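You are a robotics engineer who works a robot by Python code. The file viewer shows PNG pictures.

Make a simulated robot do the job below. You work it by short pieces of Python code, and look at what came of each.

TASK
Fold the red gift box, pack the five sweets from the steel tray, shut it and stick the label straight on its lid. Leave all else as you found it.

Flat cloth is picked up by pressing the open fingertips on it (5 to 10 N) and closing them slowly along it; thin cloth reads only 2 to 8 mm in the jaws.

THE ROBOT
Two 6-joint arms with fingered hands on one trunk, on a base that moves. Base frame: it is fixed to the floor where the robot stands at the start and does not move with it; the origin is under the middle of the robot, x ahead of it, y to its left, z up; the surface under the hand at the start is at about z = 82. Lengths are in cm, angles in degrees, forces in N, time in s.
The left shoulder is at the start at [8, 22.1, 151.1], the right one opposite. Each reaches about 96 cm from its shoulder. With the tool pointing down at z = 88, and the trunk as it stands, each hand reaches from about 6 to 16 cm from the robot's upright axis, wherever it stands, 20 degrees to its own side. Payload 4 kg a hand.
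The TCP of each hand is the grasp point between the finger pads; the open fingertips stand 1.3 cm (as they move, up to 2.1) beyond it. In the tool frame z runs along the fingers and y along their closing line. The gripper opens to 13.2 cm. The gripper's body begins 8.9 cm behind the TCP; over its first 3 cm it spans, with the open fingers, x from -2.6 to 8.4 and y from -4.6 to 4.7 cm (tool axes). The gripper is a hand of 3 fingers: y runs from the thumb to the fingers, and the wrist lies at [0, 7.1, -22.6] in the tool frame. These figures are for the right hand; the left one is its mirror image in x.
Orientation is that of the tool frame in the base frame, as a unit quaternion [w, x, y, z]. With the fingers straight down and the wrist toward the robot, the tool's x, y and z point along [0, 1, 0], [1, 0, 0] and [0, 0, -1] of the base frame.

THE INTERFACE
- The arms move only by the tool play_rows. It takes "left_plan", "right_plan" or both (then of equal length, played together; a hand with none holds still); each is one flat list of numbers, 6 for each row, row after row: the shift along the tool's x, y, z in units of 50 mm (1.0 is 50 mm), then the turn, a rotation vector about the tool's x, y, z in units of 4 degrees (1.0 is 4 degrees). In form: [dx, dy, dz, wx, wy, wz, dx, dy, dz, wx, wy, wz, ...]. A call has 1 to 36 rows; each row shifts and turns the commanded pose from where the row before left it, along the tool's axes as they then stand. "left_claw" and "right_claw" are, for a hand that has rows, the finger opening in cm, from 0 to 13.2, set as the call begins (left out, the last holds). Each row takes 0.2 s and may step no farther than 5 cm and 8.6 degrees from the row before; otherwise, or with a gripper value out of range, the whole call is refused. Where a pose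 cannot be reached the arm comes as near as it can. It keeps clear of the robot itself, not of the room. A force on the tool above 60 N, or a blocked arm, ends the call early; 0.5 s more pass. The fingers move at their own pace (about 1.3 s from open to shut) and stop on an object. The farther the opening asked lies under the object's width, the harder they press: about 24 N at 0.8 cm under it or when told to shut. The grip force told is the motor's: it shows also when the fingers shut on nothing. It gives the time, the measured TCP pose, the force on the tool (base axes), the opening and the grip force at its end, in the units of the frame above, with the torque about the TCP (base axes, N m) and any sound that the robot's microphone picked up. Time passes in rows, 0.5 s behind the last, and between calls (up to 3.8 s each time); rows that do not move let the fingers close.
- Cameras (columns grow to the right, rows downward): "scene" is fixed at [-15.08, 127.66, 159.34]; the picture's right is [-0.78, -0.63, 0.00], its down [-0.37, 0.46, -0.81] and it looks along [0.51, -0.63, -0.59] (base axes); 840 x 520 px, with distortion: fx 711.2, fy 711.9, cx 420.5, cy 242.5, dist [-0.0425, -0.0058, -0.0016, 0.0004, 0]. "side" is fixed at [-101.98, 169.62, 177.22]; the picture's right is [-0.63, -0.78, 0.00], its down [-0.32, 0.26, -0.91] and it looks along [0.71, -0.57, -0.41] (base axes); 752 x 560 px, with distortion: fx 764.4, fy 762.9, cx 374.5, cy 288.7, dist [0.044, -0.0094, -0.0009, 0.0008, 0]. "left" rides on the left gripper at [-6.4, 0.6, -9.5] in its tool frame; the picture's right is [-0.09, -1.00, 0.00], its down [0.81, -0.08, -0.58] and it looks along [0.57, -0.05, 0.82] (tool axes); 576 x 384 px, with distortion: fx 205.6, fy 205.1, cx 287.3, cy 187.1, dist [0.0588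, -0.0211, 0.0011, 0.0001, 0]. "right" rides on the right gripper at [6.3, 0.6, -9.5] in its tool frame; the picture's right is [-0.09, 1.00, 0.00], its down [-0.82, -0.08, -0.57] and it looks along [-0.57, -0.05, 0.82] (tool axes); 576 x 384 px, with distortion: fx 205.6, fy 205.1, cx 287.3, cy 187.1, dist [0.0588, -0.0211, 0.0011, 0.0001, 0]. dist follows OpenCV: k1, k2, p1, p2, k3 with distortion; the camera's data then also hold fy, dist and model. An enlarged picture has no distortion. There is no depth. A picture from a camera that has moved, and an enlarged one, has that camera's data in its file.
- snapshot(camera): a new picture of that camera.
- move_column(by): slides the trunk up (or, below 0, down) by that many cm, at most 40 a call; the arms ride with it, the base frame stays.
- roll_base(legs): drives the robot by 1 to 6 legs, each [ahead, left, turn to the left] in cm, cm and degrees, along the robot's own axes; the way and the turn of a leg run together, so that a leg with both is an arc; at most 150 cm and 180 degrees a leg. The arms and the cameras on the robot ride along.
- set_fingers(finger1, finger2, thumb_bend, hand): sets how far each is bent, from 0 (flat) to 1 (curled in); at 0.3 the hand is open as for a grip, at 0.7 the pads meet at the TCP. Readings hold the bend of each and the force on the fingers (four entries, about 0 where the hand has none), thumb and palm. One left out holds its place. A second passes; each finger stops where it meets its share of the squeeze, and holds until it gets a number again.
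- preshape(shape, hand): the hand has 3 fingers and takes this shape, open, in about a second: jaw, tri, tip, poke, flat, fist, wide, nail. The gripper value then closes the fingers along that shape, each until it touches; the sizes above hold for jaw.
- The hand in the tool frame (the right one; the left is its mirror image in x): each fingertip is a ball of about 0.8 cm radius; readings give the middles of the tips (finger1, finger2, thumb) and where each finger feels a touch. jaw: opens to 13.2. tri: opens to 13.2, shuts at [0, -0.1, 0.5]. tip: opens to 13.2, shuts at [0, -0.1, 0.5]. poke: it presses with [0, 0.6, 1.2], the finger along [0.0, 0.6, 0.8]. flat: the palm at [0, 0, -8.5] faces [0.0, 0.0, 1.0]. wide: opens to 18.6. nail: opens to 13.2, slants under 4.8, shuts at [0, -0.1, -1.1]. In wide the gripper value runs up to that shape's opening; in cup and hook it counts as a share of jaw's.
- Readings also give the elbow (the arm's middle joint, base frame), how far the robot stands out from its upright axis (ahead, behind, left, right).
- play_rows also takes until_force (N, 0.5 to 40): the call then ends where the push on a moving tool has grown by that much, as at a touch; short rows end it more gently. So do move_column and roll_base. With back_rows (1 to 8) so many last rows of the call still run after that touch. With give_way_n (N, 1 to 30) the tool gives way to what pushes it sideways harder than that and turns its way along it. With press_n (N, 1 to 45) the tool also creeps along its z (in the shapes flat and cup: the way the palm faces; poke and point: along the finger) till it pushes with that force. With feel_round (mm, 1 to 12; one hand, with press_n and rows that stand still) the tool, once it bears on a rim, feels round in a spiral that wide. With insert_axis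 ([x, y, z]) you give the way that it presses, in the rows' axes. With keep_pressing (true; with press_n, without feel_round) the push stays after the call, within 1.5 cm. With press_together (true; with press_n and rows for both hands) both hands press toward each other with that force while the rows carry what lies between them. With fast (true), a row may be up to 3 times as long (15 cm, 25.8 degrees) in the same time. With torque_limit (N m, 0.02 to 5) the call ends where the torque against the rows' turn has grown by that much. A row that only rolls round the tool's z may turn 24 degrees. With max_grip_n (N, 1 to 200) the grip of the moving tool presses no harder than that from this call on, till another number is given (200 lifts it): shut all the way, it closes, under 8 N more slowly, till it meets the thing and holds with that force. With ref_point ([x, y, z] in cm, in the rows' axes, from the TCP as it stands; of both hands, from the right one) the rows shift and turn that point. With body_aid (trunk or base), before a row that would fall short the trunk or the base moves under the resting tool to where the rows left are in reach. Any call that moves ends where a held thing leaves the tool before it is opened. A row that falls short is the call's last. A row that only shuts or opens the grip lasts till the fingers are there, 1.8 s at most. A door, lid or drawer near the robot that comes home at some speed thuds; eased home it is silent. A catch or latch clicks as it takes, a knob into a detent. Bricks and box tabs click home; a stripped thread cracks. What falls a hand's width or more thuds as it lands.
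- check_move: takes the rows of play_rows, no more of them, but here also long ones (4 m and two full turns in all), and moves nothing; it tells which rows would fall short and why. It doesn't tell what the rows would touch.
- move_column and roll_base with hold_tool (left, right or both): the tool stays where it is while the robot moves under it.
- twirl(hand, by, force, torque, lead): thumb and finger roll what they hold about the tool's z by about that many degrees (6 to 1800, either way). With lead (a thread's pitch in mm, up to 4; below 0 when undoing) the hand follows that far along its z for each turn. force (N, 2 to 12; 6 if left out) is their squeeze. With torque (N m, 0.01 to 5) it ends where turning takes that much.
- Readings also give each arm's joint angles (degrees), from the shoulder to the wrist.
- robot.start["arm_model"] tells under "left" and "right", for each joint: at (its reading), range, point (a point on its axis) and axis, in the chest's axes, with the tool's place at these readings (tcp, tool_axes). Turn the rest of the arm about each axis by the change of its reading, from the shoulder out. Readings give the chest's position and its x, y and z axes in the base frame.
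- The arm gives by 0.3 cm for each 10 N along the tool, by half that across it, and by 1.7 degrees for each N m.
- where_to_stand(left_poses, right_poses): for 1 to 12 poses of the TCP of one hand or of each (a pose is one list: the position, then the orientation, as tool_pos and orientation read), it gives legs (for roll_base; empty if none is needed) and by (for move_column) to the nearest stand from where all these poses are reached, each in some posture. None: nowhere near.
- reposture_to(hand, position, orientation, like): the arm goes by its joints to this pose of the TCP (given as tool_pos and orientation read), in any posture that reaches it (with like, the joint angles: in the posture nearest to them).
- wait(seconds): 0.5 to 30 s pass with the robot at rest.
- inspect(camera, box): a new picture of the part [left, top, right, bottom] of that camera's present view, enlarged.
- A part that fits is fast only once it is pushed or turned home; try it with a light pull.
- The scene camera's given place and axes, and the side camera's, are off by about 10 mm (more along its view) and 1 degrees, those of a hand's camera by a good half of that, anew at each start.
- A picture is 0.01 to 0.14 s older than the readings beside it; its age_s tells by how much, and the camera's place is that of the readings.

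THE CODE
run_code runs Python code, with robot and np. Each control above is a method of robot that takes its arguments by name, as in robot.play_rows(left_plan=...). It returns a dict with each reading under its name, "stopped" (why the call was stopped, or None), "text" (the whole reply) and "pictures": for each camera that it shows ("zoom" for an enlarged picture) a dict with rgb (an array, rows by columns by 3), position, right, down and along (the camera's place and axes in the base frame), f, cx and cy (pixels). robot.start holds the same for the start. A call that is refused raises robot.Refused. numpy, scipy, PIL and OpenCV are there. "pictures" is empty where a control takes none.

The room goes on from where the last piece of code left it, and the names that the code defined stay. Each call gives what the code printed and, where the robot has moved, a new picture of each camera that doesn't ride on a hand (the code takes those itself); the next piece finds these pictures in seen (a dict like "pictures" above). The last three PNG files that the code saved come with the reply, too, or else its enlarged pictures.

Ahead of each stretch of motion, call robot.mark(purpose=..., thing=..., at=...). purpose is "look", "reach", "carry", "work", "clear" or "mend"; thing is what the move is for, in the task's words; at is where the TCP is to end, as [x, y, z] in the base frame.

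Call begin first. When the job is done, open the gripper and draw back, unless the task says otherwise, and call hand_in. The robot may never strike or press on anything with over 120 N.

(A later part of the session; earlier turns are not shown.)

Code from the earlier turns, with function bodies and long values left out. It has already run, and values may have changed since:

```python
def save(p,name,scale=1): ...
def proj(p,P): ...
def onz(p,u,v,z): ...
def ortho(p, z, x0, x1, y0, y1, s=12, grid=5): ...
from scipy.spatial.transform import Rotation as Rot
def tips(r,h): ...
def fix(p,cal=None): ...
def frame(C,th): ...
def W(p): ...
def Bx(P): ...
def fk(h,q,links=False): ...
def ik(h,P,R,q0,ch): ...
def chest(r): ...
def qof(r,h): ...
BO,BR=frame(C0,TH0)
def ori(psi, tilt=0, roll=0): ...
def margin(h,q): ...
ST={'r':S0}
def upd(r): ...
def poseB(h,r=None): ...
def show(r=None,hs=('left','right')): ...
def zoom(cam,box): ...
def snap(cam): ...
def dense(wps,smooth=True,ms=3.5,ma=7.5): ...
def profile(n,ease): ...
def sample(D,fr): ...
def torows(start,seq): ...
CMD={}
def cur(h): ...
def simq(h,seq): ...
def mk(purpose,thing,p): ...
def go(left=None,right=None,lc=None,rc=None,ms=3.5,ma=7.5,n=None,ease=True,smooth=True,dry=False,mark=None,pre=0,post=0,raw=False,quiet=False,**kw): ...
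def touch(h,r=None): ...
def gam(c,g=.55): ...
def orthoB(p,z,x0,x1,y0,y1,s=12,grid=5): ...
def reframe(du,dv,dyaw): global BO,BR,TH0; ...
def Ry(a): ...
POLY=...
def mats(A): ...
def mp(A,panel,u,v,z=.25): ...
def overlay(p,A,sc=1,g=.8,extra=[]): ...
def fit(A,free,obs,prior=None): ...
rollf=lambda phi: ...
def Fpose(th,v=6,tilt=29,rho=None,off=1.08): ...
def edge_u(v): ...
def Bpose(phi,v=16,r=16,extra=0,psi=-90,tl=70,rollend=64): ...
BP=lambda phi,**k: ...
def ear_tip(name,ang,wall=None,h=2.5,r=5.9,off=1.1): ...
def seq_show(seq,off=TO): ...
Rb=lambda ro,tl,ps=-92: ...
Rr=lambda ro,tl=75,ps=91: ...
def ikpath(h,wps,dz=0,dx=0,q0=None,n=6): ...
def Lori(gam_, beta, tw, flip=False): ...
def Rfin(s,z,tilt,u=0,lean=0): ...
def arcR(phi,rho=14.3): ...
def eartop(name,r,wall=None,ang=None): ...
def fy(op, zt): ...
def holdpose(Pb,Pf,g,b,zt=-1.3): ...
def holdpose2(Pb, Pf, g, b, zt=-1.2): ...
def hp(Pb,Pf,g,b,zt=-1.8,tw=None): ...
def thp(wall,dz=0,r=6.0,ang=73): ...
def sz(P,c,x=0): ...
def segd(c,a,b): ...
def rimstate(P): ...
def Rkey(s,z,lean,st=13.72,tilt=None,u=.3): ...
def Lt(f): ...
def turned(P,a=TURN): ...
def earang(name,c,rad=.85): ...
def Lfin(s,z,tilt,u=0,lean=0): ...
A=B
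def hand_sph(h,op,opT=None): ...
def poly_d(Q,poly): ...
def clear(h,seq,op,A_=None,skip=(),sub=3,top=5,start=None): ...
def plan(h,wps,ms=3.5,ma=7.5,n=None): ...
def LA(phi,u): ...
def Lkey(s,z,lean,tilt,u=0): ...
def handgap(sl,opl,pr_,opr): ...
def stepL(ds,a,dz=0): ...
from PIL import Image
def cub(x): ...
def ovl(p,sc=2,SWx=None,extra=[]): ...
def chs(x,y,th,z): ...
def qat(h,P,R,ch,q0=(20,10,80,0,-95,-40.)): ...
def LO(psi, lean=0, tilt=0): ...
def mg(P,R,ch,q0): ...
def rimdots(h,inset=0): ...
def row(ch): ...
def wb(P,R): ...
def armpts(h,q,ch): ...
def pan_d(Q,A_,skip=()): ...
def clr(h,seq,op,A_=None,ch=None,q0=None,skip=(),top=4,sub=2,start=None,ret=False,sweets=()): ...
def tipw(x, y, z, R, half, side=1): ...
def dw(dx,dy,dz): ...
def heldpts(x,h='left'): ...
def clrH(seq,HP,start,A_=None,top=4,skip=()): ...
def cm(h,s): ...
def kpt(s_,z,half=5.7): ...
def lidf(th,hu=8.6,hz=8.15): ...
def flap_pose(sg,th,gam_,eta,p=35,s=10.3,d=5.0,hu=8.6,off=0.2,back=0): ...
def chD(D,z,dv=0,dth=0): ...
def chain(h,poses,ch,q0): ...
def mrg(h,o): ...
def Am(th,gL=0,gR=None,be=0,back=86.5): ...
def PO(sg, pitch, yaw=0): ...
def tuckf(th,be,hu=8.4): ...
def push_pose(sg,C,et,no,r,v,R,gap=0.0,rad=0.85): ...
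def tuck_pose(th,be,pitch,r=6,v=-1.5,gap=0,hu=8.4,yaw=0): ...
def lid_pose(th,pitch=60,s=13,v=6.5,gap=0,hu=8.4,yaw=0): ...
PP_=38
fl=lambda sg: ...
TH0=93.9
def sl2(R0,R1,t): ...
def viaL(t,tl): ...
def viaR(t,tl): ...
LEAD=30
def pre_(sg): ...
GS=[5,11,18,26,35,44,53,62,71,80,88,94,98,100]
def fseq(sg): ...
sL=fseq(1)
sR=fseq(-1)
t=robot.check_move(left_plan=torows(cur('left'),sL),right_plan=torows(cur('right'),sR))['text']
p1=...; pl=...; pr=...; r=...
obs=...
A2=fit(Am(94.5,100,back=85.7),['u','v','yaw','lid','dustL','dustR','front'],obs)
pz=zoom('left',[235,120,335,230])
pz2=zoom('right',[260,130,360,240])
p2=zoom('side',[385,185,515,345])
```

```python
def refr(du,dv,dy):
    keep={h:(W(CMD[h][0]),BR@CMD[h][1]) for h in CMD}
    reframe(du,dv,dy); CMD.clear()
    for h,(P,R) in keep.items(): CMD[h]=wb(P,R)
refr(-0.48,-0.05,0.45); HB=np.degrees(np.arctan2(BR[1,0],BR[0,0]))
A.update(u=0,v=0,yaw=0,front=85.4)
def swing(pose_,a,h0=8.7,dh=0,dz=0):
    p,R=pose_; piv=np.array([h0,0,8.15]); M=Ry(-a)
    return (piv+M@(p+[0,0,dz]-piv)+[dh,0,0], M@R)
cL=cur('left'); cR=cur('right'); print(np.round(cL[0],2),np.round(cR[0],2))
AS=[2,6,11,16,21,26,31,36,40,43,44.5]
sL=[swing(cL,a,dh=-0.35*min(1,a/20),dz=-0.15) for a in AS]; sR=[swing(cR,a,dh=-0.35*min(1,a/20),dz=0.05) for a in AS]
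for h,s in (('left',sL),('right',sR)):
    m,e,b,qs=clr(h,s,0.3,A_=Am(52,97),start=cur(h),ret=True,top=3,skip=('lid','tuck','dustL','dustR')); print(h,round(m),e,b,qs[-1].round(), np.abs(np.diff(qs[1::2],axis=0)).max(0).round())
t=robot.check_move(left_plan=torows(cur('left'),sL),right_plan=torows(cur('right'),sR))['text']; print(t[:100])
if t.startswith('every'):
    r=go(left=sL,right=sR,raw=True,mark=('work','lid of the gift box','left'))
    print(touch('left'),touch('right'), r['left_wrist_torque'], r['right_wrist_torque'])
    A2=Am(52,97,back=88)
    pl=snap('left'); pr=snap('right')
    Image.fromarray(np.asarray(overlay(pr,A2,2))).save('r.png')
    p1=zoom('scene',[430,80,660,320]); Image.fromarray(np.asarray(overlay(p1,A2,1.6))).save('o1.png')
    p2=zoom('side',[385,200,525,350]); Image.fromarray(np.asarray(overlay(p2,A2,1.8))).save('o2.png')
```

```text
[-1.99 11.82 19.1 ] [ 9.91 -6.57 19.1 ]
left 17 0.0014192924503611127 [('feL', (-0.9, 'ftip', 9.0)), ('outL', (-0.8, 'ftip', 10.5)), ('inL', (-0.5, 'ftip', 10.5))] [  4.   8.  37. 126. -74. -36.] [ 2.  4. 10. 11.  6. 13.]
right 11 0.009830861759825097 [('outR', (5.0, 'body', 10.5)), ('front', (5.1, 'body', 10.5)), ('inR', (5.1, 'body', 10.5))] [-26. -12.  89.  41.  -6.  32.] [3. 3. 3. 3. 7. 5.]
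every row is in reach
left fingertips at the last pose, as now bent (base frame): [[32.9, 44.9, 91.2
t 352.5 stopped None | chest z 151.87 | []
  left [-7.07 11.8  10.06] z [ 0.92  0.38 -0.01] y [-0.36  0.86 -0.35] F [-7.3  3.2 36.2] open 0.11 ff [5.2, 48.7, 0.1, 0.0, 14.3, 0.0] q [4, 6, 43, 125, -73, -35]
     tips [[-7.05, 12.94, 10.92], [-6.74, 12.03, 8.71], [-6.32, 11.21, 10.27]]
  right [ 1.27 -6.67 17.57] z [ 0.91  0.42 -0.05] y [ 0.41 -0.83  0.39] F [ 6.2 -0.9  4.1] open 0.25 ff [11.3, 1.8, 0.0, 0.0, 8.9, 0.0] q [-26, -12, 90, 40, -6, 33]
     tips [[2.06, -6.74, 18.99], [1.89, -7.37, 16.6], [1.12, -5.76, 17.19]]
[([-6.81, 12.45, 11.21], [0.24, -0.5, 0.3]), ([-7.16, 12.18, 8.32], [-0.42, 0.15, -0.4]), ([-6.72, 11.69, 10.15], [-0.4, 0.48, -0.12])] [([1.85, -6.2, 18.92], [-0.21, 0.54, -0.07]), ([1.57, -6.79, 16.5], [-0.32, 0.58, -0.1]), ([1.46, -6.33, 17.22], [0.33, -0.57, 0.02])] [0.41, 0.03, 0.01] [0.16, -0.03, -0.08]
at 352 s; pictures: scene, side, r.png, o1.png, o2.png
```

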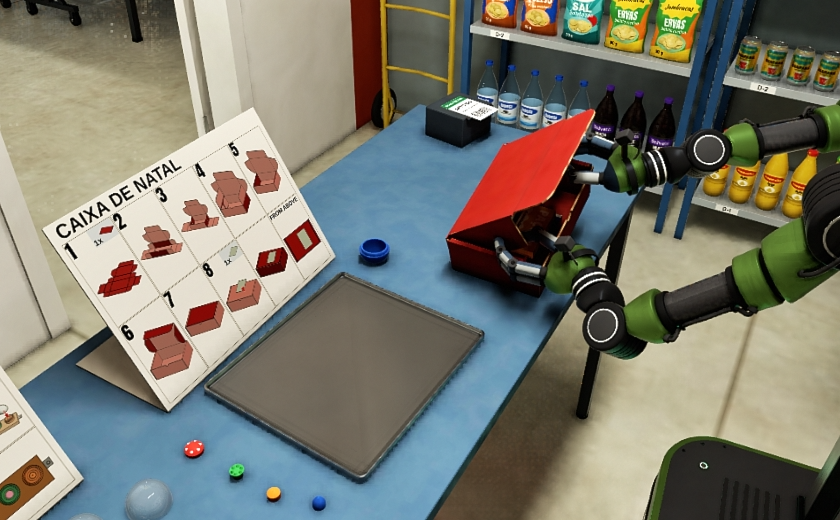

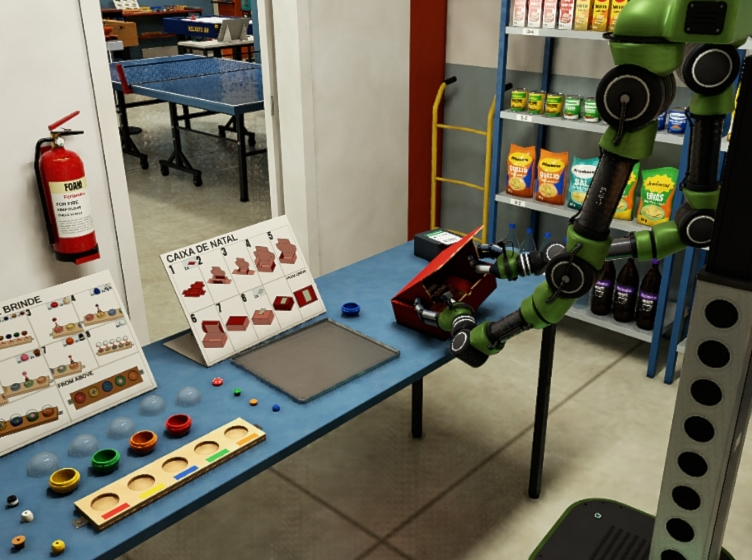

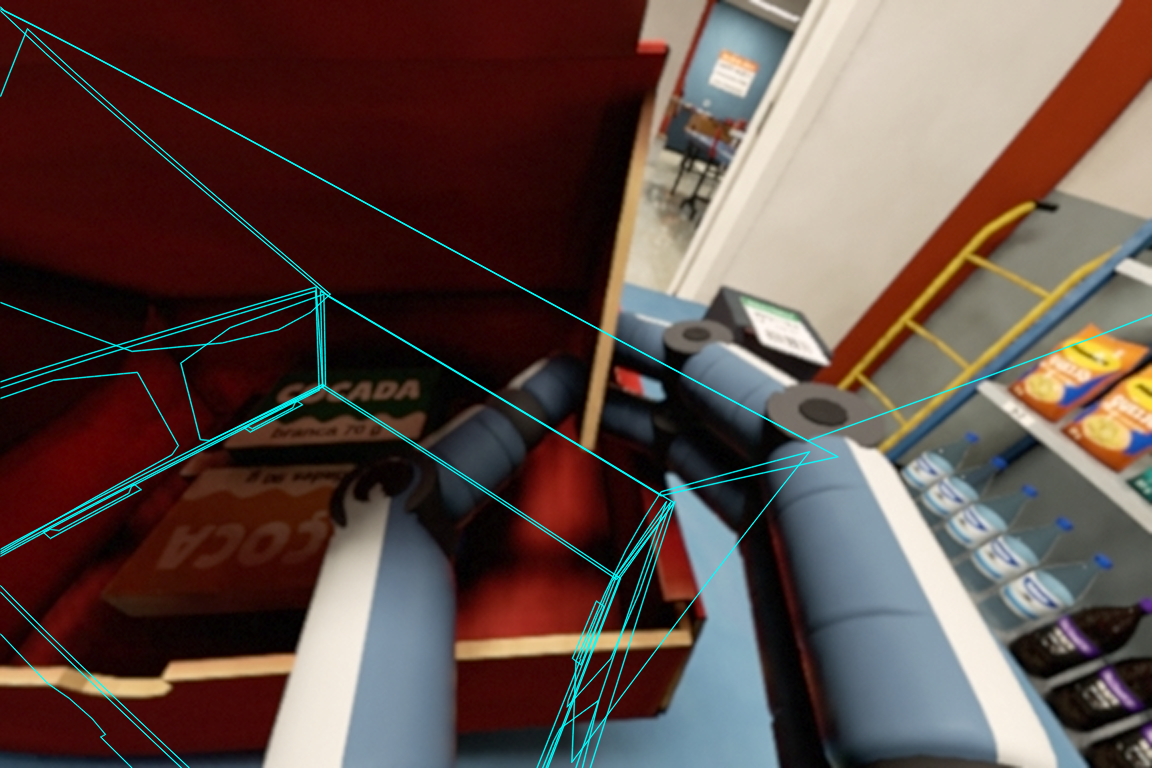

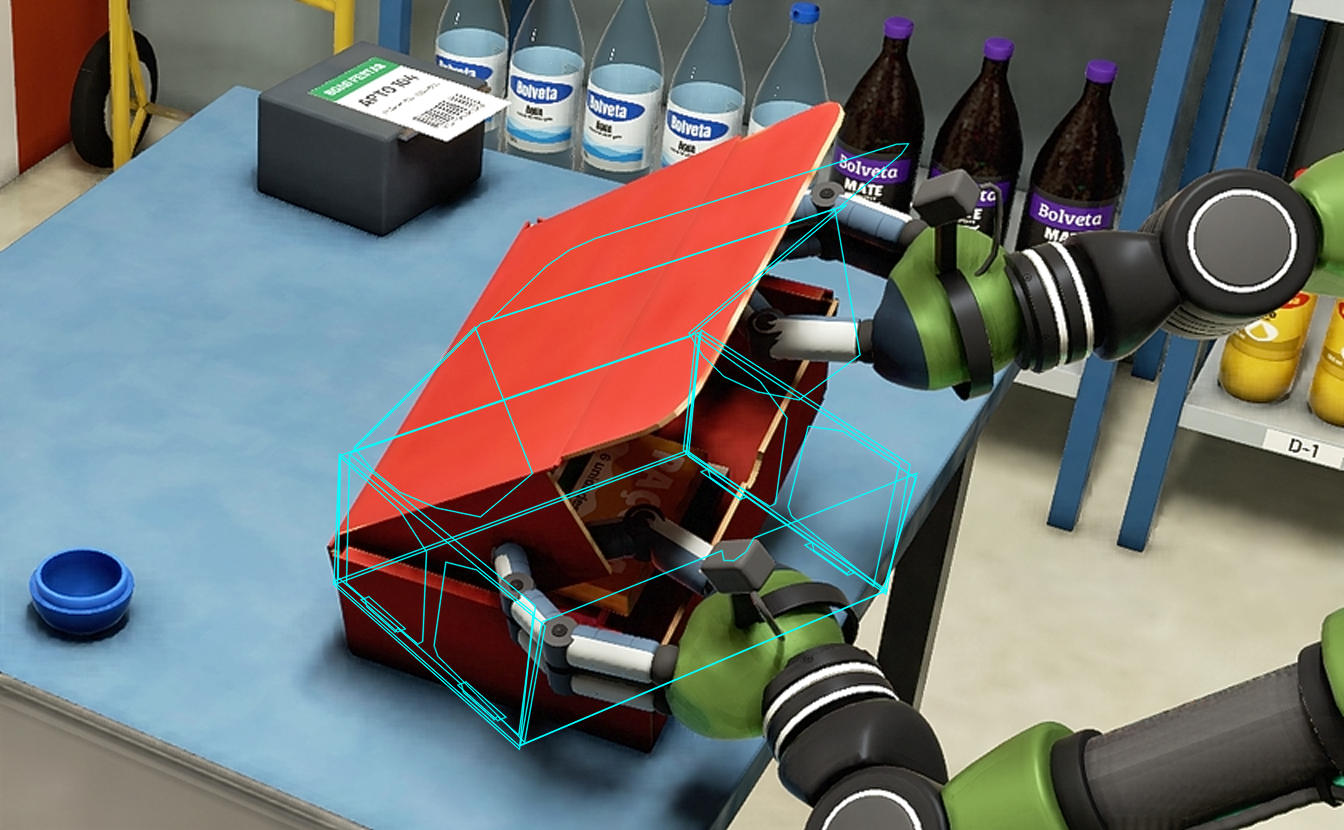

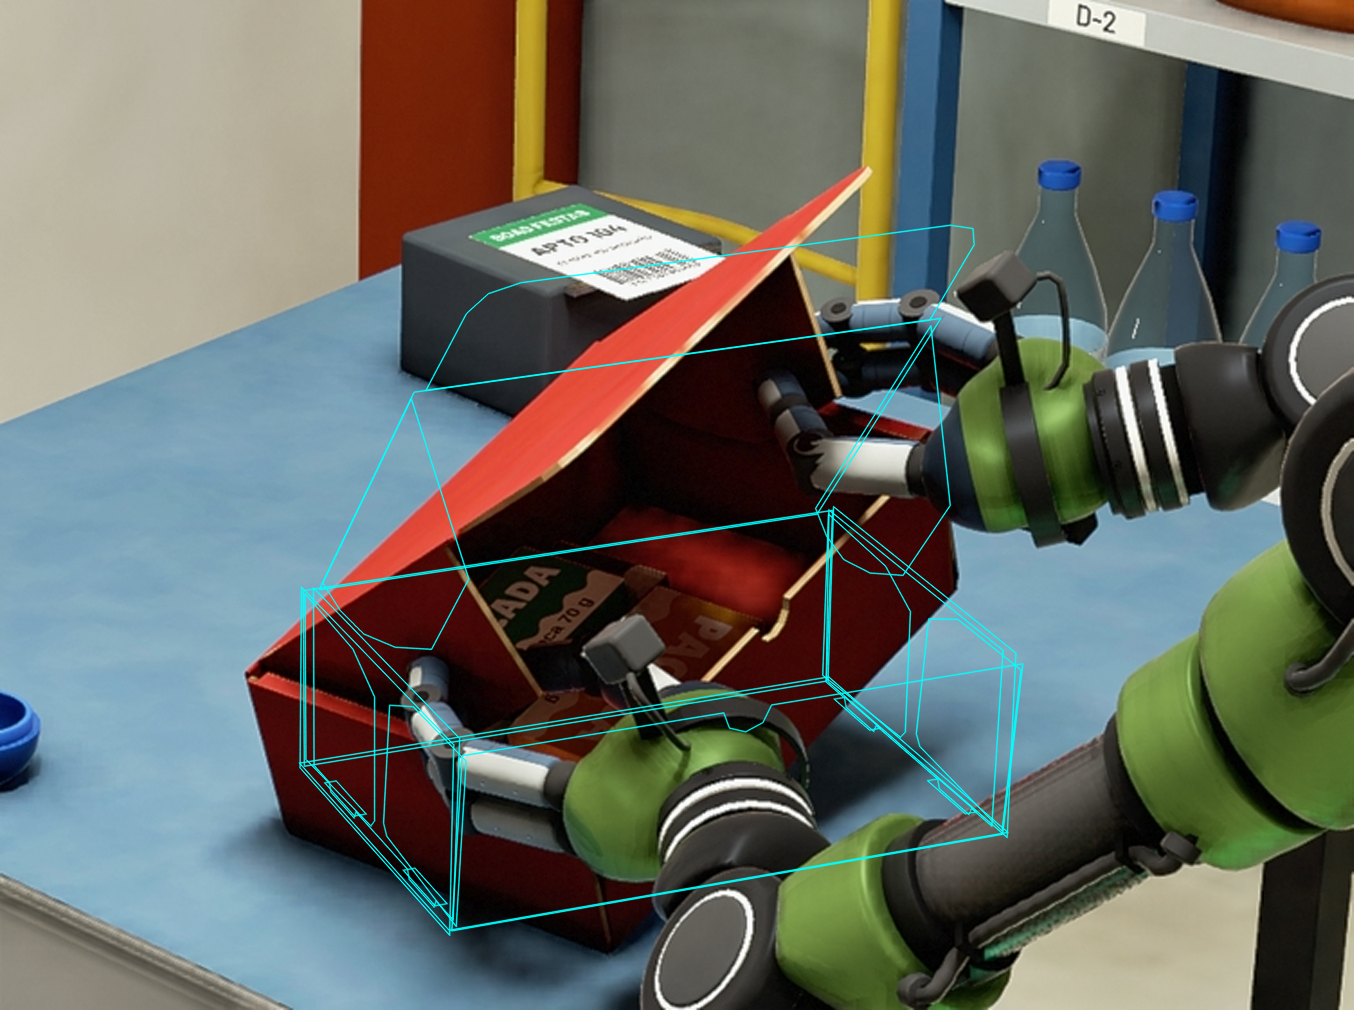

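```python
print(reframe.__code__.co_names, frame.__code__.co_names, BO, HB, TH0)
keepW={h:(W(CMD[h][0]),BR@CMD[h][1]) for h in CMD}; print(list(keepW))
startW={'left':(W(cL[0]),BR@cL[1]),'right':(W(cR[0]),BR@cR[1])}
badW={'left':[(W(p),BR@R) for p,R in sL],'right':[(W(p),BR@R) for p,R in sR]}
print(startW['left'][0],startW['right'][0])
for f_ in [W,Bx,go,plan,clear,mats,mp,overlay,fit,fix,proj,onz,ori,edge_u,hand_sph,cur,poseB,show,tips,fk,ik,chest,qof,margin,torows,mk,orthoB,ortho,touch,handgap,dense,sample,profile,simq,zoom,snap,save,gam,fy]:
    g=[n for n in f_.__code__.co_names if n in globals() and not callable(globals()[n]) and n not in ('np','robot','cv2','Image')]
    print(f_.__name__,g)
```

```text
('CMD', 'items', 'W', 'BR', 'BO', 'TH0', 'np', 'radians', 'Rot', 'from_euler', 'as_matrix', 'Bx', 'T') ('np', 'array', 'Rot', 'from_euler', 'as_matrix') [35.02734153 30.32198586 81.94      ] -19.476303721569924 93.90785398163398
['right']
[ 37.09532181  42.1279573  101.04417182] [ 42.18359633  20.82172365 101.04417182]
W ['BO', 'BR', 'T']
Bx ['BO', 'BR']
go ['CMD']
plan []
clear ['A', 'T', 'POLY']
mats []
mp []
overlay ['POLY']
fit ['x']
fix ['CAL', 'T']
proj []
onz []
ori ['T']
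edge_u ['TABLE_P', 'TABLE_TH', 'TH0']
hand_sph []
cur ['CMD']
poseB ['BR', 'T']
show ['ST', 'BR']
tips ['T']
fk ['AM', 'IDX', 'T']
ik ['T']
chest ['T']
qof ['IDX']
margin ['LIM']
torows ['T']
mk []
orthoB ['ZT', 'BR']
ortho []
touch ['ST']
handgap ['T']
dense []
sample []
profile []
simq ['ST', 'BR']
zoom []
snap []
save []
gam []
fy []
at 352 s; pictures: none, as the robot has not moved
```

```python
TH0=np.radians(13.88); BR=Rot.from_euler('z',TH0).as_matrix(); HB=13.88
CMD.clear()
for h in ('left','right'): CMD[h]=wb(*badW[h][-1])
stL=wb(*startW['left']); stR=wb(*startW['right']); print(np.round(stL[0],2),np.round(stR[0],2))
show(ST['r']); print({h:np.round(CMD[h][0],2) for h in CMD})
pl=snap('left'); Image.fromarray(np.asarray(gam(pl['rgb'],0.6)).astype(np.uint8)).resize((1152,768),Image.LANCZOS).save('l.png')
pr=snap('right'); Image.fromarray(np.asarray(gam(pr['rgb'],0.55)).astype(np.uint8)).resize((1152,768),Image.LANCZOS).save('r.png')
p3=zoom('scene',[470,205,580,300]); Image.fromarray(np.asarray(gam(p3['rgb'],0.6)).astype(np.uint8)).resize((1680,1040),Image.LANCZOS).save('z3.png')
```

```text
[ 4.84 10.97 19.1 ] [  4.67 -10.94  19.1 ]
t 352.5 stopped None | chest z 151.87 | []
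  left [ 0.59 13.74 10.06] z [ 0.98 -0.19 -0.01] y [ 0.17  0.92 -0.35] F [-4.3  6.6 36.2] open 0.11 ff [5.2, 48.7, 0.1, 0.0, 14.3, 0.0] q [4, 6, 43, 125, -73, -35]
     tips [[1.23, 14.69, 10.92], [0.99, 13.75, 8.71], [0.88, 12.84, 10.27]]
  right [-2.61 -6.27 17.57] z [ 0.99 -0.15 -0.05] y [-0.12 -0.92  0.39] F [ 4.7 -4.2  4.1] open 0.25 ff [11.3, 1.8, 0.0, 0.0, 8.9, 0.0] q [-26, -12, 90, 40, -6, 33]
     tips [[-1.99, -6.77, 18.99], [-2.48, -7.2, 16.6], [-2.23, -5.43, 17.19]]
{'left': array([ 0.78, 13.64,  8.37]), 'right': array([-2.36, -6.31, 16.85])}
Traceback (most recent call last):
  File "code182", line 6, in <module>
    pl=snap('left'); Image.fromarray(np.asarray(gam(pl['rgb'],0.6)).astype(np.uint8)).resize((1152,768),Image.LANCZOS).save('l.png')
                                                ~~~^^^^^^^^^^^^^^^
  File "code26", line 6, in gam
    def gam(c,g=.55): return (255*(c['rgb']/255.)**g).astype('uint8')
                                   ~^^^^^^^
IndexError: only integers, slices (`:`), ellipsis (`...`), numpy.newaxis (`None`) and integer or boolean arrays are valid indices
at 352 s; pictures: none, as the robot has not moved
```

```python
def sv(p,name,sc=2,g=0.6):
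    im=Image.fromarray(gam(p,g)); im.resize((int(im.width*sc),int(im.height*sc)),Image.LANCZOS).save(name)
pl=snap('left'); sv(pl,'l.png')
pr=snap('right'); sv(pr,'r.png',g=0.55)
p3=zoom('scene',[470,205,580,300]); sv(p3,'z3.png')
```

```text
at 352 s; pictures: l.png, r.png, z3.png
```

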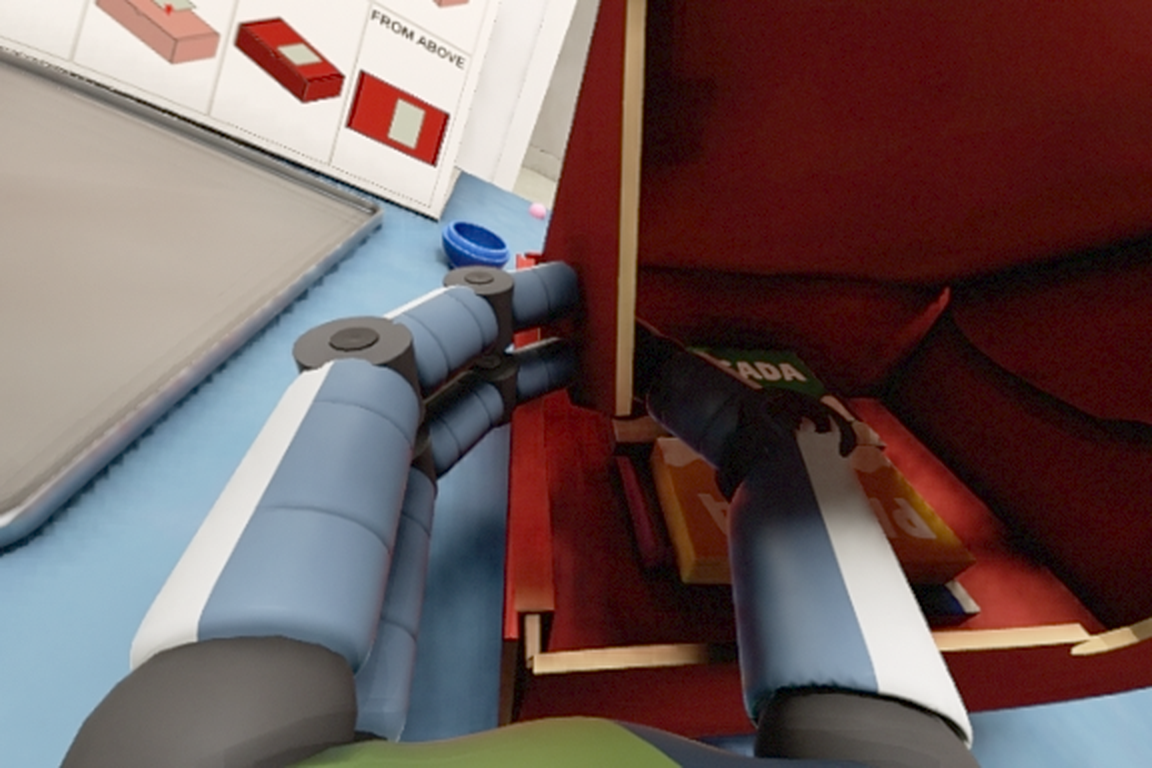

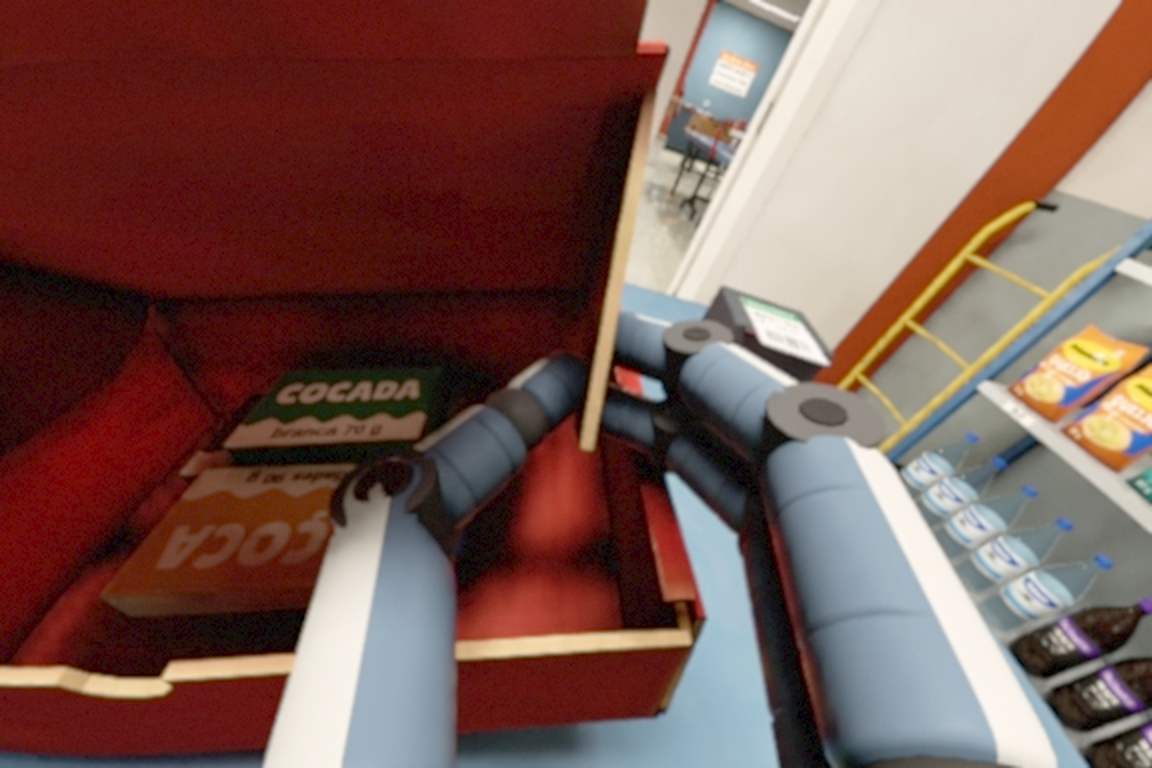

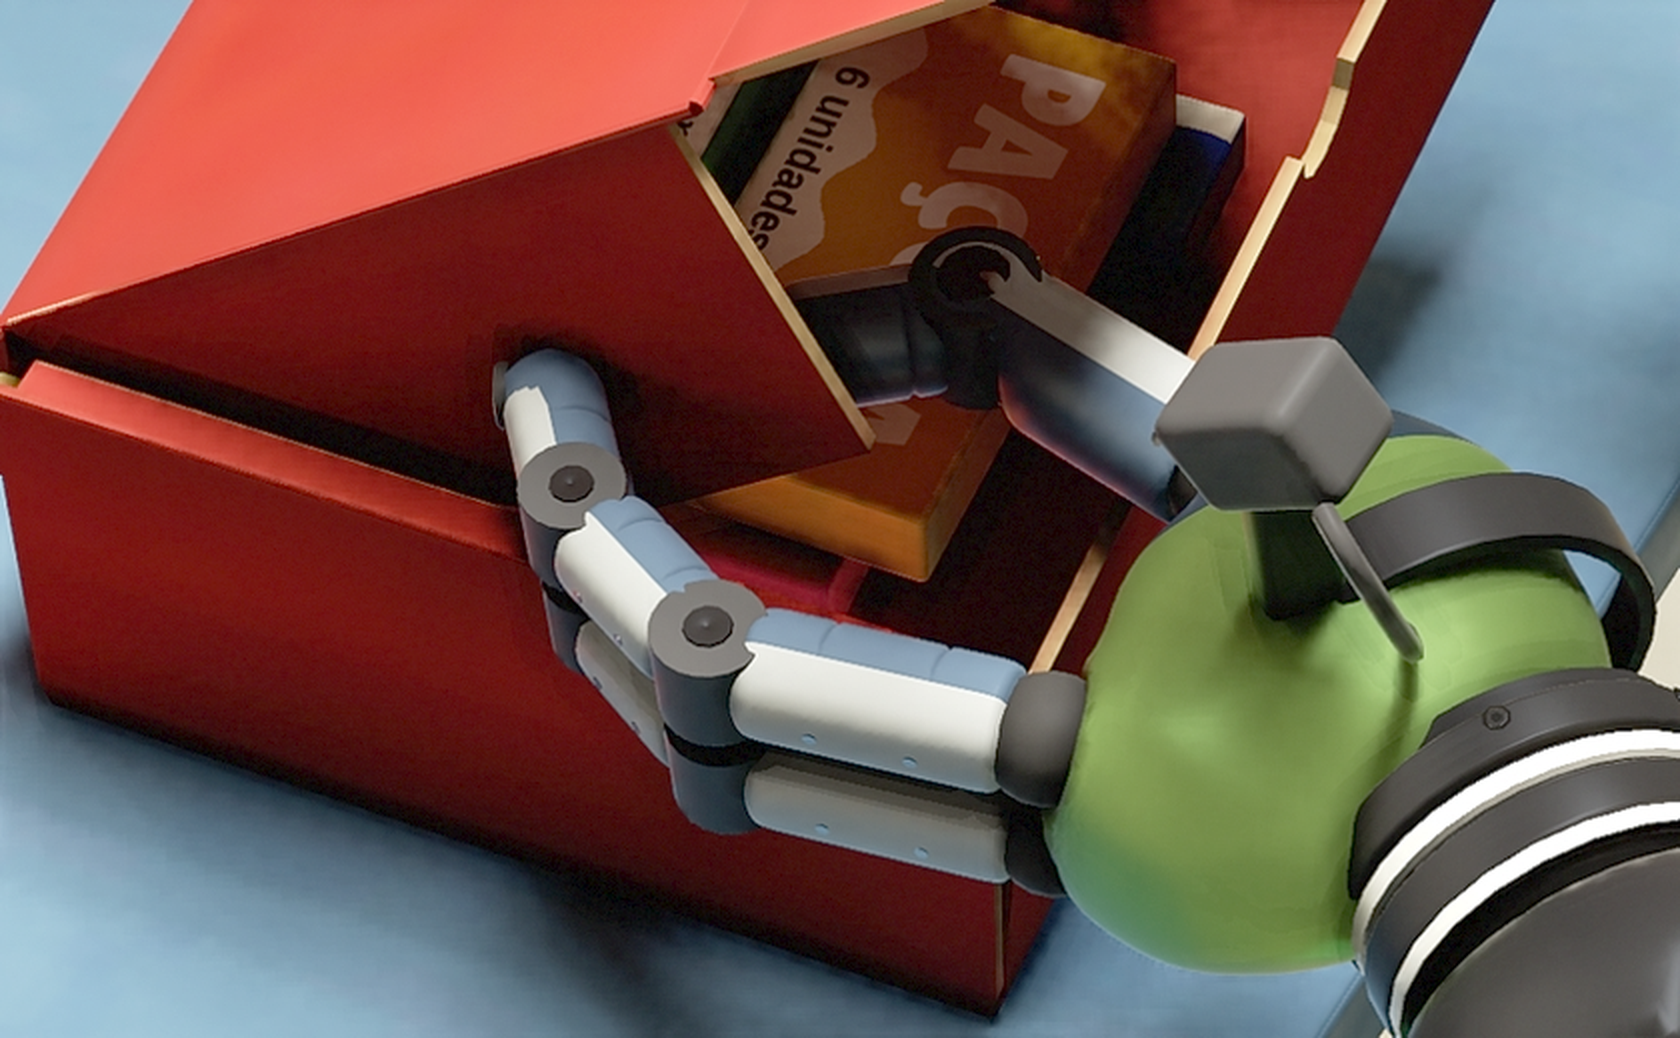

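```python
obs=[(p3,2,50,703,'base',8.15,12.5),(p3,2,995,1018,'base',-8.15,12.5),(p3,2,700,108,'lid',32.15,11.6),(p3,2,875,440,'dustL',29,18.7),
(p1,1.6,742,140,'lid',32.15,-11.6),(p1,1.6,527,226,'lid',16.2,-11.6),(p1,1.6,836,302,'front',-16.2,-12.33),
(p2,1.8,286,832,'base',8.15,12.5),(p2,1.8,612,951,'base',-8.15,12.5),(p2,1.8,957,585,'base',-8.15,-12.5),(p2,1.8,461,533,'lid',32.15,11.6),(p2,1.8,793,252,'lid',32.15,-11.6),(p2,1.8,544,692,'dustL',29,18.7),(p2,1.8,836,393,'dustR',29,-18.7),
(pr,2,665,52,'lid',32.15,-11.6),(pr,2,581,447,'dustR',29,-18.7),(pr,2,693,630,'front',-16.2,-12.33),(pl,2,633,413,'dustL',29,18.7),(pl,2,535,655,'front',-16.2,12.33)]
B0=Am(48,97,back=87); B0.update(roll=-18,z=4,v=2)
B=fit(B0,['u','v','z','yaw','pitch','roll','lid','dustL','dustR','front','back'],obs)
Image.fromarray(np.asarray(overlay(p2,B,1.8))).save('o2.png'); Image.fromarray(np.asarray(overlay(pr,B,2))).save('r.png')
M=mats(B)
def inpanel(pan,P,M): return (np.linalg.inv(M[pan])@np.r_[P,1])[:3]
for h,pan in (('left','dustL'),('right','dustR')):
    p,R=poseB(h); print(h,'TCP in flap',np.round(inpanel(pan,p,M)-[16.2,0,0],2),'tips',[np.round(inpanel(pan,Bx(t),M)-[16.2,0,0],2).tolist() for t in tips(ST['r'],h)])
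    print('   R in lid',np.round(M['lid'][:3,:3].T@R,2).tolist())
print([np.round(mp(B,'base',a,b,0),2).tolist() for a,b in POLY['base']])
```

```text
{'u': 1.27, 'v': -0.14, 'z': 3.71, 'yaw': -4.46, 'pitch': -0.04, 'roll': -17.43, 'lid': 53.11, 'dustL': 97.21, 'dustR': 102.0, 'front': 85.81, 'back': 86.34} res mm [ 2.1  1.8  1.1  0.9  0.9  4.5  1.   2.8  0.9  2.9  4.9 12.6  0.3  2.4
  1.4  3.2  2.4  0.6  1.1]
left TCP in flap [ 9.25 16.84 -0.18] tips [[9.54, 15.55, -0.72], [8.12, 17.49, -0.72], [8.93, 16.77, 0.73]]
   R in lid [[-0.62, -0.11, -0.78], [-0.05, 0.99, -0.1], [0.79, -0.03, -0.62]]
right TCP in flap [ 11.21 -17.21   0.29] tips [[11.51, -15.71, -0.26], [10.28, -17.86, -0.44], [10.91, -17.28, 1.24]]
   R in lid [[0.59, 0.09, -0.8], [0.09, -0.99, -0.05], [-0.8, -0.04, -0.59]]
[[-7.78, -11.4, 7.46], [8.47, -12.66, 7.45], [10.32, 11.12, -0.04], [-5.93, 12.38, -0.03]]
at 352 s; pictures: o2.png, r.png
```

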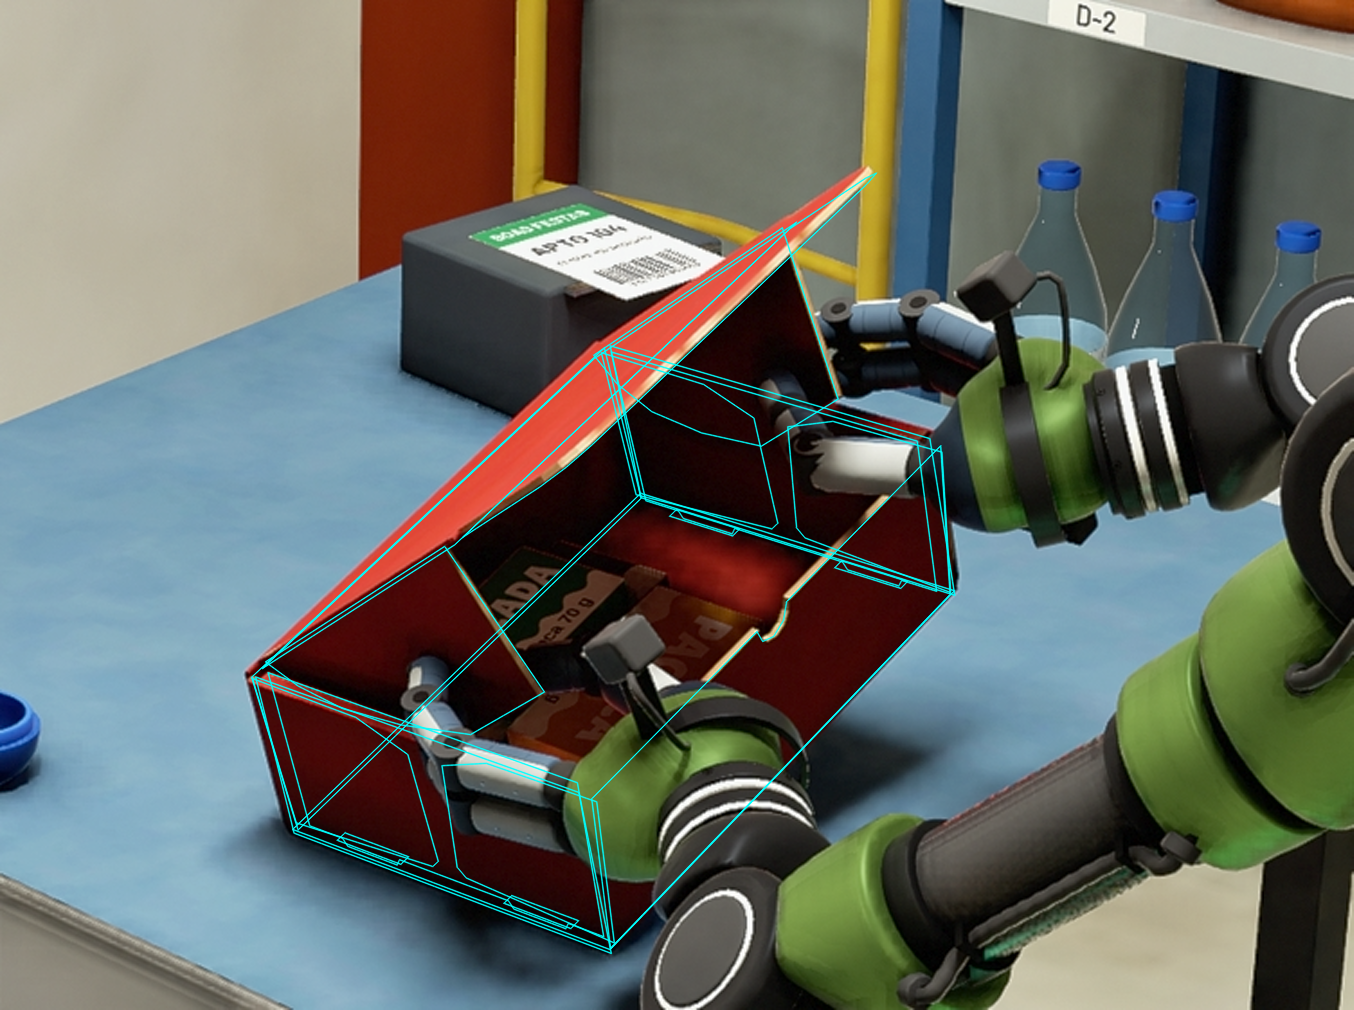

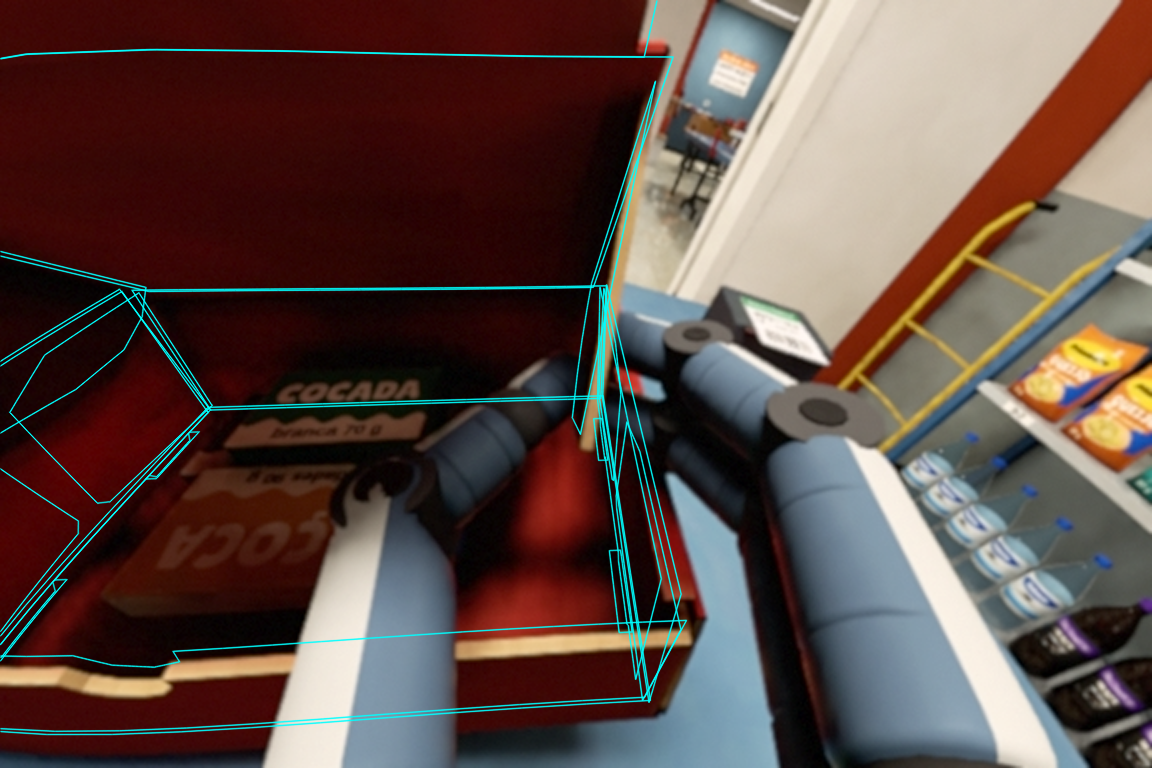

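```python
def H4(p,R): m=np.eye(4); m[:3,:3]=R; m[:3,3]=p; return m
G={h:np.linalg.inv(M['lid'])@H4(*poseB(h)) for h in ('left','right')}
e0=mp(B,'base',0,12.5,0); e0[2]=0
def Bk(fr,fl):
    C=dict(B); C['roll']=B['roll']*(1-fr); C['pitch']=0; C['lid']=B['lid']+(42.0-B['lid'])*fl
    d_=e0-mp(C,'base',0,12.5,0); C['u']+=d_[0]; C['v']+=d_[1]; C['z']+=d_[2]; return C
FR=[(0.0,0.12),(0.06,0.3),(0.17,0.5),(0.3,0.68),(0.45,0.82),(0.6,0.92),(0.74,0.98),(0.85,1),(0.93,1),(0.98,1),(1,1)]
Bs=[Bk(*f_) for f_ in FR]
def gp(h,C):
    m=mats(C)['lid']@G[h]; return m[:3,3].copy(),m[:3,:3].copy()
sL=[gp('left',C) for C in Bs]; sR=[gp('right',C) for C in Bs]
print({k:round(float(v),2) for k,v in Bs[-1].items()})
print([np.round(p,1).tolist() for p,_ in sL]); print([np.round(p,1).tolist() for p,_ in sR])
for h,s in (('left',sL),('right',sR)):
    q=qof(ST['r'],h)
    for ps_,C in zip(s,Bs):
        m,e,b,qs=clr(h,[ps_],0.3,A_=C,q0=q,ret=True,top=2,skip=('lid','tuck','dustL','dustR')); q=qs[-1]; print(h,q.round().astype(int).tolist(),round(e,2),b)
print(robot.check_move(left_plan=torows(cur('left'),sL),right_plan=torows(cur('right'),sR))['text'][:300])
```

```text
{'u': 1.23, 'v': -0.71, 'z': 0.0, 'yaw': -4.46, 'pitch': 0.0, 'roll': -0.0, 'front': 85.81, 'back': 86.34, 'lid': 42.0, 'tuck': 0.0, 'feL': 90.0, 'feR': 90.0, 'beL': 90.0, 'beR': 90.0, 'dustL': 97.21, 'dustR': 102.0, 'outL': 90.0, 'outR': 91.32, 'inL': 180.0, 'inR': 180.0}
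[[0.6, 13.8, 10.3], [0.7, 13.7, 10.7], [0.8, 13.4, 11.1], [0.9, 13.1, 11.5], [0.9, 12.6, 11.9], [1.0, 12.1, 12.1], [1.0, 11.6, 12.2], [1.0, 11.1, 12.2], [0.9, 10.9, 12.2], [0.9, 10.7, 12.2], [0.9, 10.6, 12.2]]
[[-2.5, -6.2, 17.9], [-2.4, -6.4, 17.9], [-2.3, -6.9, 17.7], [-2.2, -7.5, 17.4], [-2.1, -8.2, 16.8], [-2.1, -9.0, 16.1], [-2.1, -9.6, 15.3], [-2.1, -10.1, 14.6], [-2.1, -10.5, 14.1], [-2.1, -10.7, 13.7], [-2.1, -10.8, 13.6]]
left [5, 5, 46, 124, -71, -32] 0.0 [('inL', (-0.2, 'ftip', 0.0)), ('outL', (-0.1, 'ftip', 0.0))]
left [5, 3, 51, 120, -69, -27] 0.0 [('inL', (0.1, 'ftip', 0.0)), ('outL', (0.2, 'ftip', 0.0))]
left [5, 1, 57, 116, -65, -22] 0.0 [('inL', (0.5, 'ftip', 0.0)), ('outL', (0.6, 'ftip', 0.0))]
left [5, -1, 62, 112, -62, -18] 0.0 [('inL', (0.9, 'ftip', 0.0)), ('outL', (1.0, 'ftip', 0.0))]
left [4, -2, 66, 108, -59, -14] 0.0 [('inL', (1.1, 'ftip', 0.0)), ('outL', (1.2, 'ftip', 0.0))]
left [3, -3, 69, 105, -56, -12] 0.0 [('inL', (1.3, 'ftip', 0.0)), ('outL', (1.4, 'ftip', 0.0))]
left [1, -3, 71, 102, -54, -10] 0.0 [('inL', (1.4, 'ftip', 0.0)), ('outL', (1.5, 'ftip', 0.0))]
left [0, -4, 72, 100, -52, -9] 0.0 [('outL', (1.5, 'ftip', 0.0)), ('inL', (1.5, 'ftip', 0.0))]
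left [0, -4, 73, 99, -51, -9] 0.0 [('outL', (1.5, 'ftip', 0.0)), ('inL', (1.5, 'ftip', 0.0))]
left [-1, -4, 73, 98, -50, -9] 0.01 [('outL', (1.5, 'ftip', 0.0)), ('inL', (1.5, 'ftip', 0.0))]
left [-1, -4, 73, 98, -50, -9] 0.0 [('outL', (1.5, 'ftip', 0.0)), ('inL', (1.5, 'ftip', 0.0))]
right [-27, -12, 91, 23, -8, 51] 0.0 [('inR', (1.1, 'ftip', 0.0)), ('outR', (1.2, 'ftip', 0.0))]
right [-26, -12, 92, 20, -10, 56] 0.0 [('inR', (1.5, 'ftip', 0.0)), ('outR', (1.7, 'ftip', 0.0))]
right [-25, -12, 93, 23, -12, 56] 0.0 [('inR', (2.0, 'ftip', 0.0)), ('outR', (2.1, 'ftip', 0.0))]
right [-24, -12, 94, 30, -13, 52] 0.0 [('inR', (2.4, 'ftip', 0.0)), ('outR', (2.5, 'ftip', 0.0))]
right [-22, -12, 93, 40, -14, 44] 0.0 [('inR', (2.7, 'ftip', 0.0)), ('outR', (2.8, 'ftip', 0.0))]
right [-20, -12, 92, 51, -15, 35] 0.0 [('inR', (2.9, 'ftip', 0.0)), ('outR', (3.0, 'ftip', 0.0))]
right [-18, -13, 91, 62, -16, 26] 0.0 [('inR', (3.0, 'ftip', 0.0)), ('outR', (3.2, 'ftip', 0.0))]
right [-17, -12, 90, 72, -17, 17] 0.0 [('inR', (3.1, 'ftip', 0.0)), ('outR', (3.2, 'ftip', 0.0))]
right [-16, -12, 89, 79, -18, 11] 0.0 [('inR', (3.1, 'ftip', 0.0)), ('outR', (3.2, 'ftip', 0.0))]
right [-15, -12, 88, 84, -18, 7] 0.0 [('inR', (3.1, 'ftip', 0.0)), ('outR', (3.2, 'ftip', 0.0))]
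right [-15, -12, 87, 85, -18, 5] 0.01 [('inR', (3.1, 'ftip', 0.0)), ('outR', (3.2, 'ftip', 0.0))]
every row is in reach
left fingertips at the last pose, as now bent (base frame): [[33.9, 41.6, 95.1], [33.3, 41.2, 92.9], [33.7, 39.9, 94.1]]
right fingertips at the last pose, as now bent (base frame): [[36.5, 18.8, 96.7], [35.5, 18.9, 94.4], [35.6, 20.4, 95.4]]
at 352 s; pictures: scene, side
```

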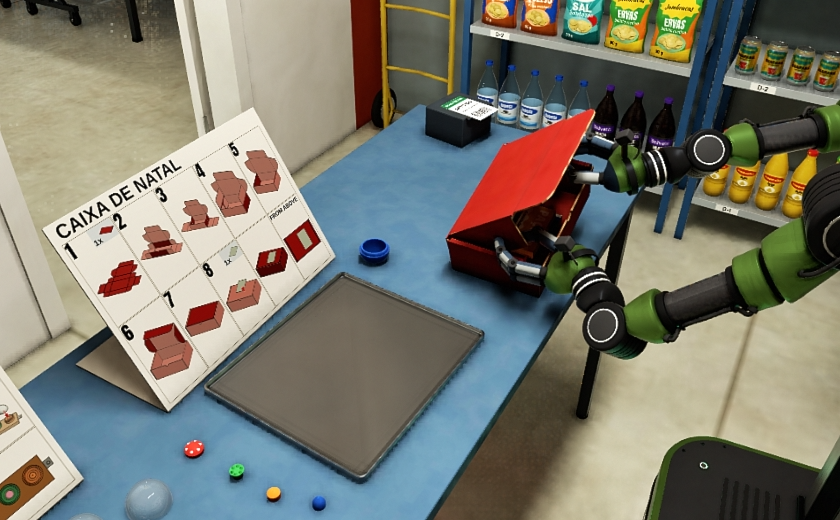

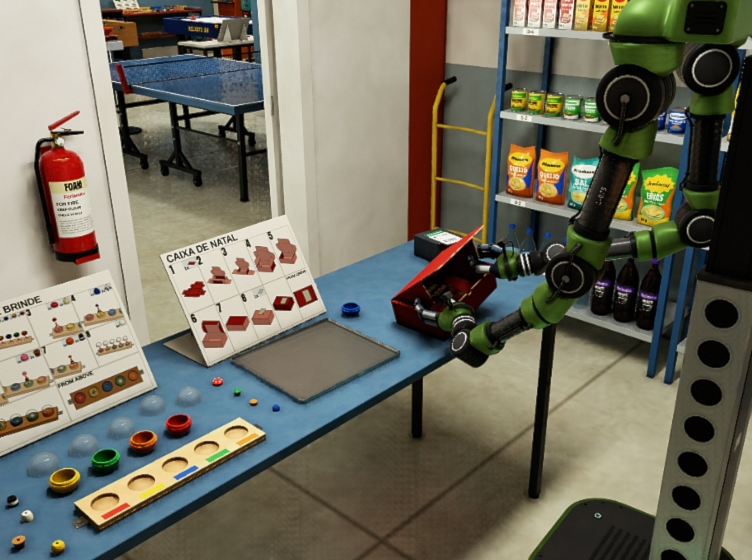

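```python
sR=[(p+[0,0,-0.15],R) for p,R in sR]
r=go(left=sL,right=sR,raw=True,mark=('mend','gift box, set flat again','left'))
print(touch('left'),touch('right'), r['left_wrist_torque'], r['right_wrist_torque'])
A2=Bs[-1]
pl=snap('left'); pr=snap('right')
Image.fromarray(np.asarray(overlay(pr,A2,2))).save('r.png')
p1=zoom('scene',[430,80,660,320]); Image.fromarray(np.asarray(overlay(p1,A2,1.6))).save('o1.png')
p2=zoom('side',[385,200,525,350]); Image.fromarray(np.asarray(overlay(p2,A2,1.8))).save('o2.png')
```

```text
t 355.3 stopped None | chest z 151.96 | []
  left [ 0.7  10.58 12.24] z [ 0.96 -0.18 -0.23] y [ 0.17  0.98 -0.07] F [ 0.3  1.3 -0.3] open 0.09 ff [6.3, 6.5, 0.1, 0.0, 10.6, 0.1] q [-1, -6, 76, 97, -49, -8]
     tips [[1.62, 11.28, 13.17], [0.87, 11.2, 10.98], [1.04, 9.83, 12.14]]
  right [ -2.32 -10.94  13.62] z [ 0.96 -0.13 -0.26] y [-0.11 -0.99  0.09] F [-0.6 -2.7  0.4] open 0.26 ff [10.5, 1.2, 0.0, 0.0, 8.0, 0.0] q [-15, -14, 89, 87, -19, 4]
     tips [[-1.66, -11.71, 14.78], [-2.4, -11.5, 12.4], [-1.88, -10.05, 13.44]]
[([1.61, 10.83, 13.25], [-0.01, -0.45, 0.08]), ([0.88, 10.6, 11.0], [0.01, -0.6, 0.02]), ([0.99, 10.41, 12.14], [-0.05, 0.58, 0.01])] [([-1.55, -11.16, 14.82], [0.12, 0.55, 0.04]), ([-2.2, -10.82, 12.56], [0.2, 0.68, 0.16]), ([-2.03, -10.73, 13.47], [-0.15, -0.68, 0.03])] [-0.04, 0.05, 0.05] [0.15, 0.04, -0.08]
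at 355 s; pictures: scene, side, r.png, o1.png, o2.png
```

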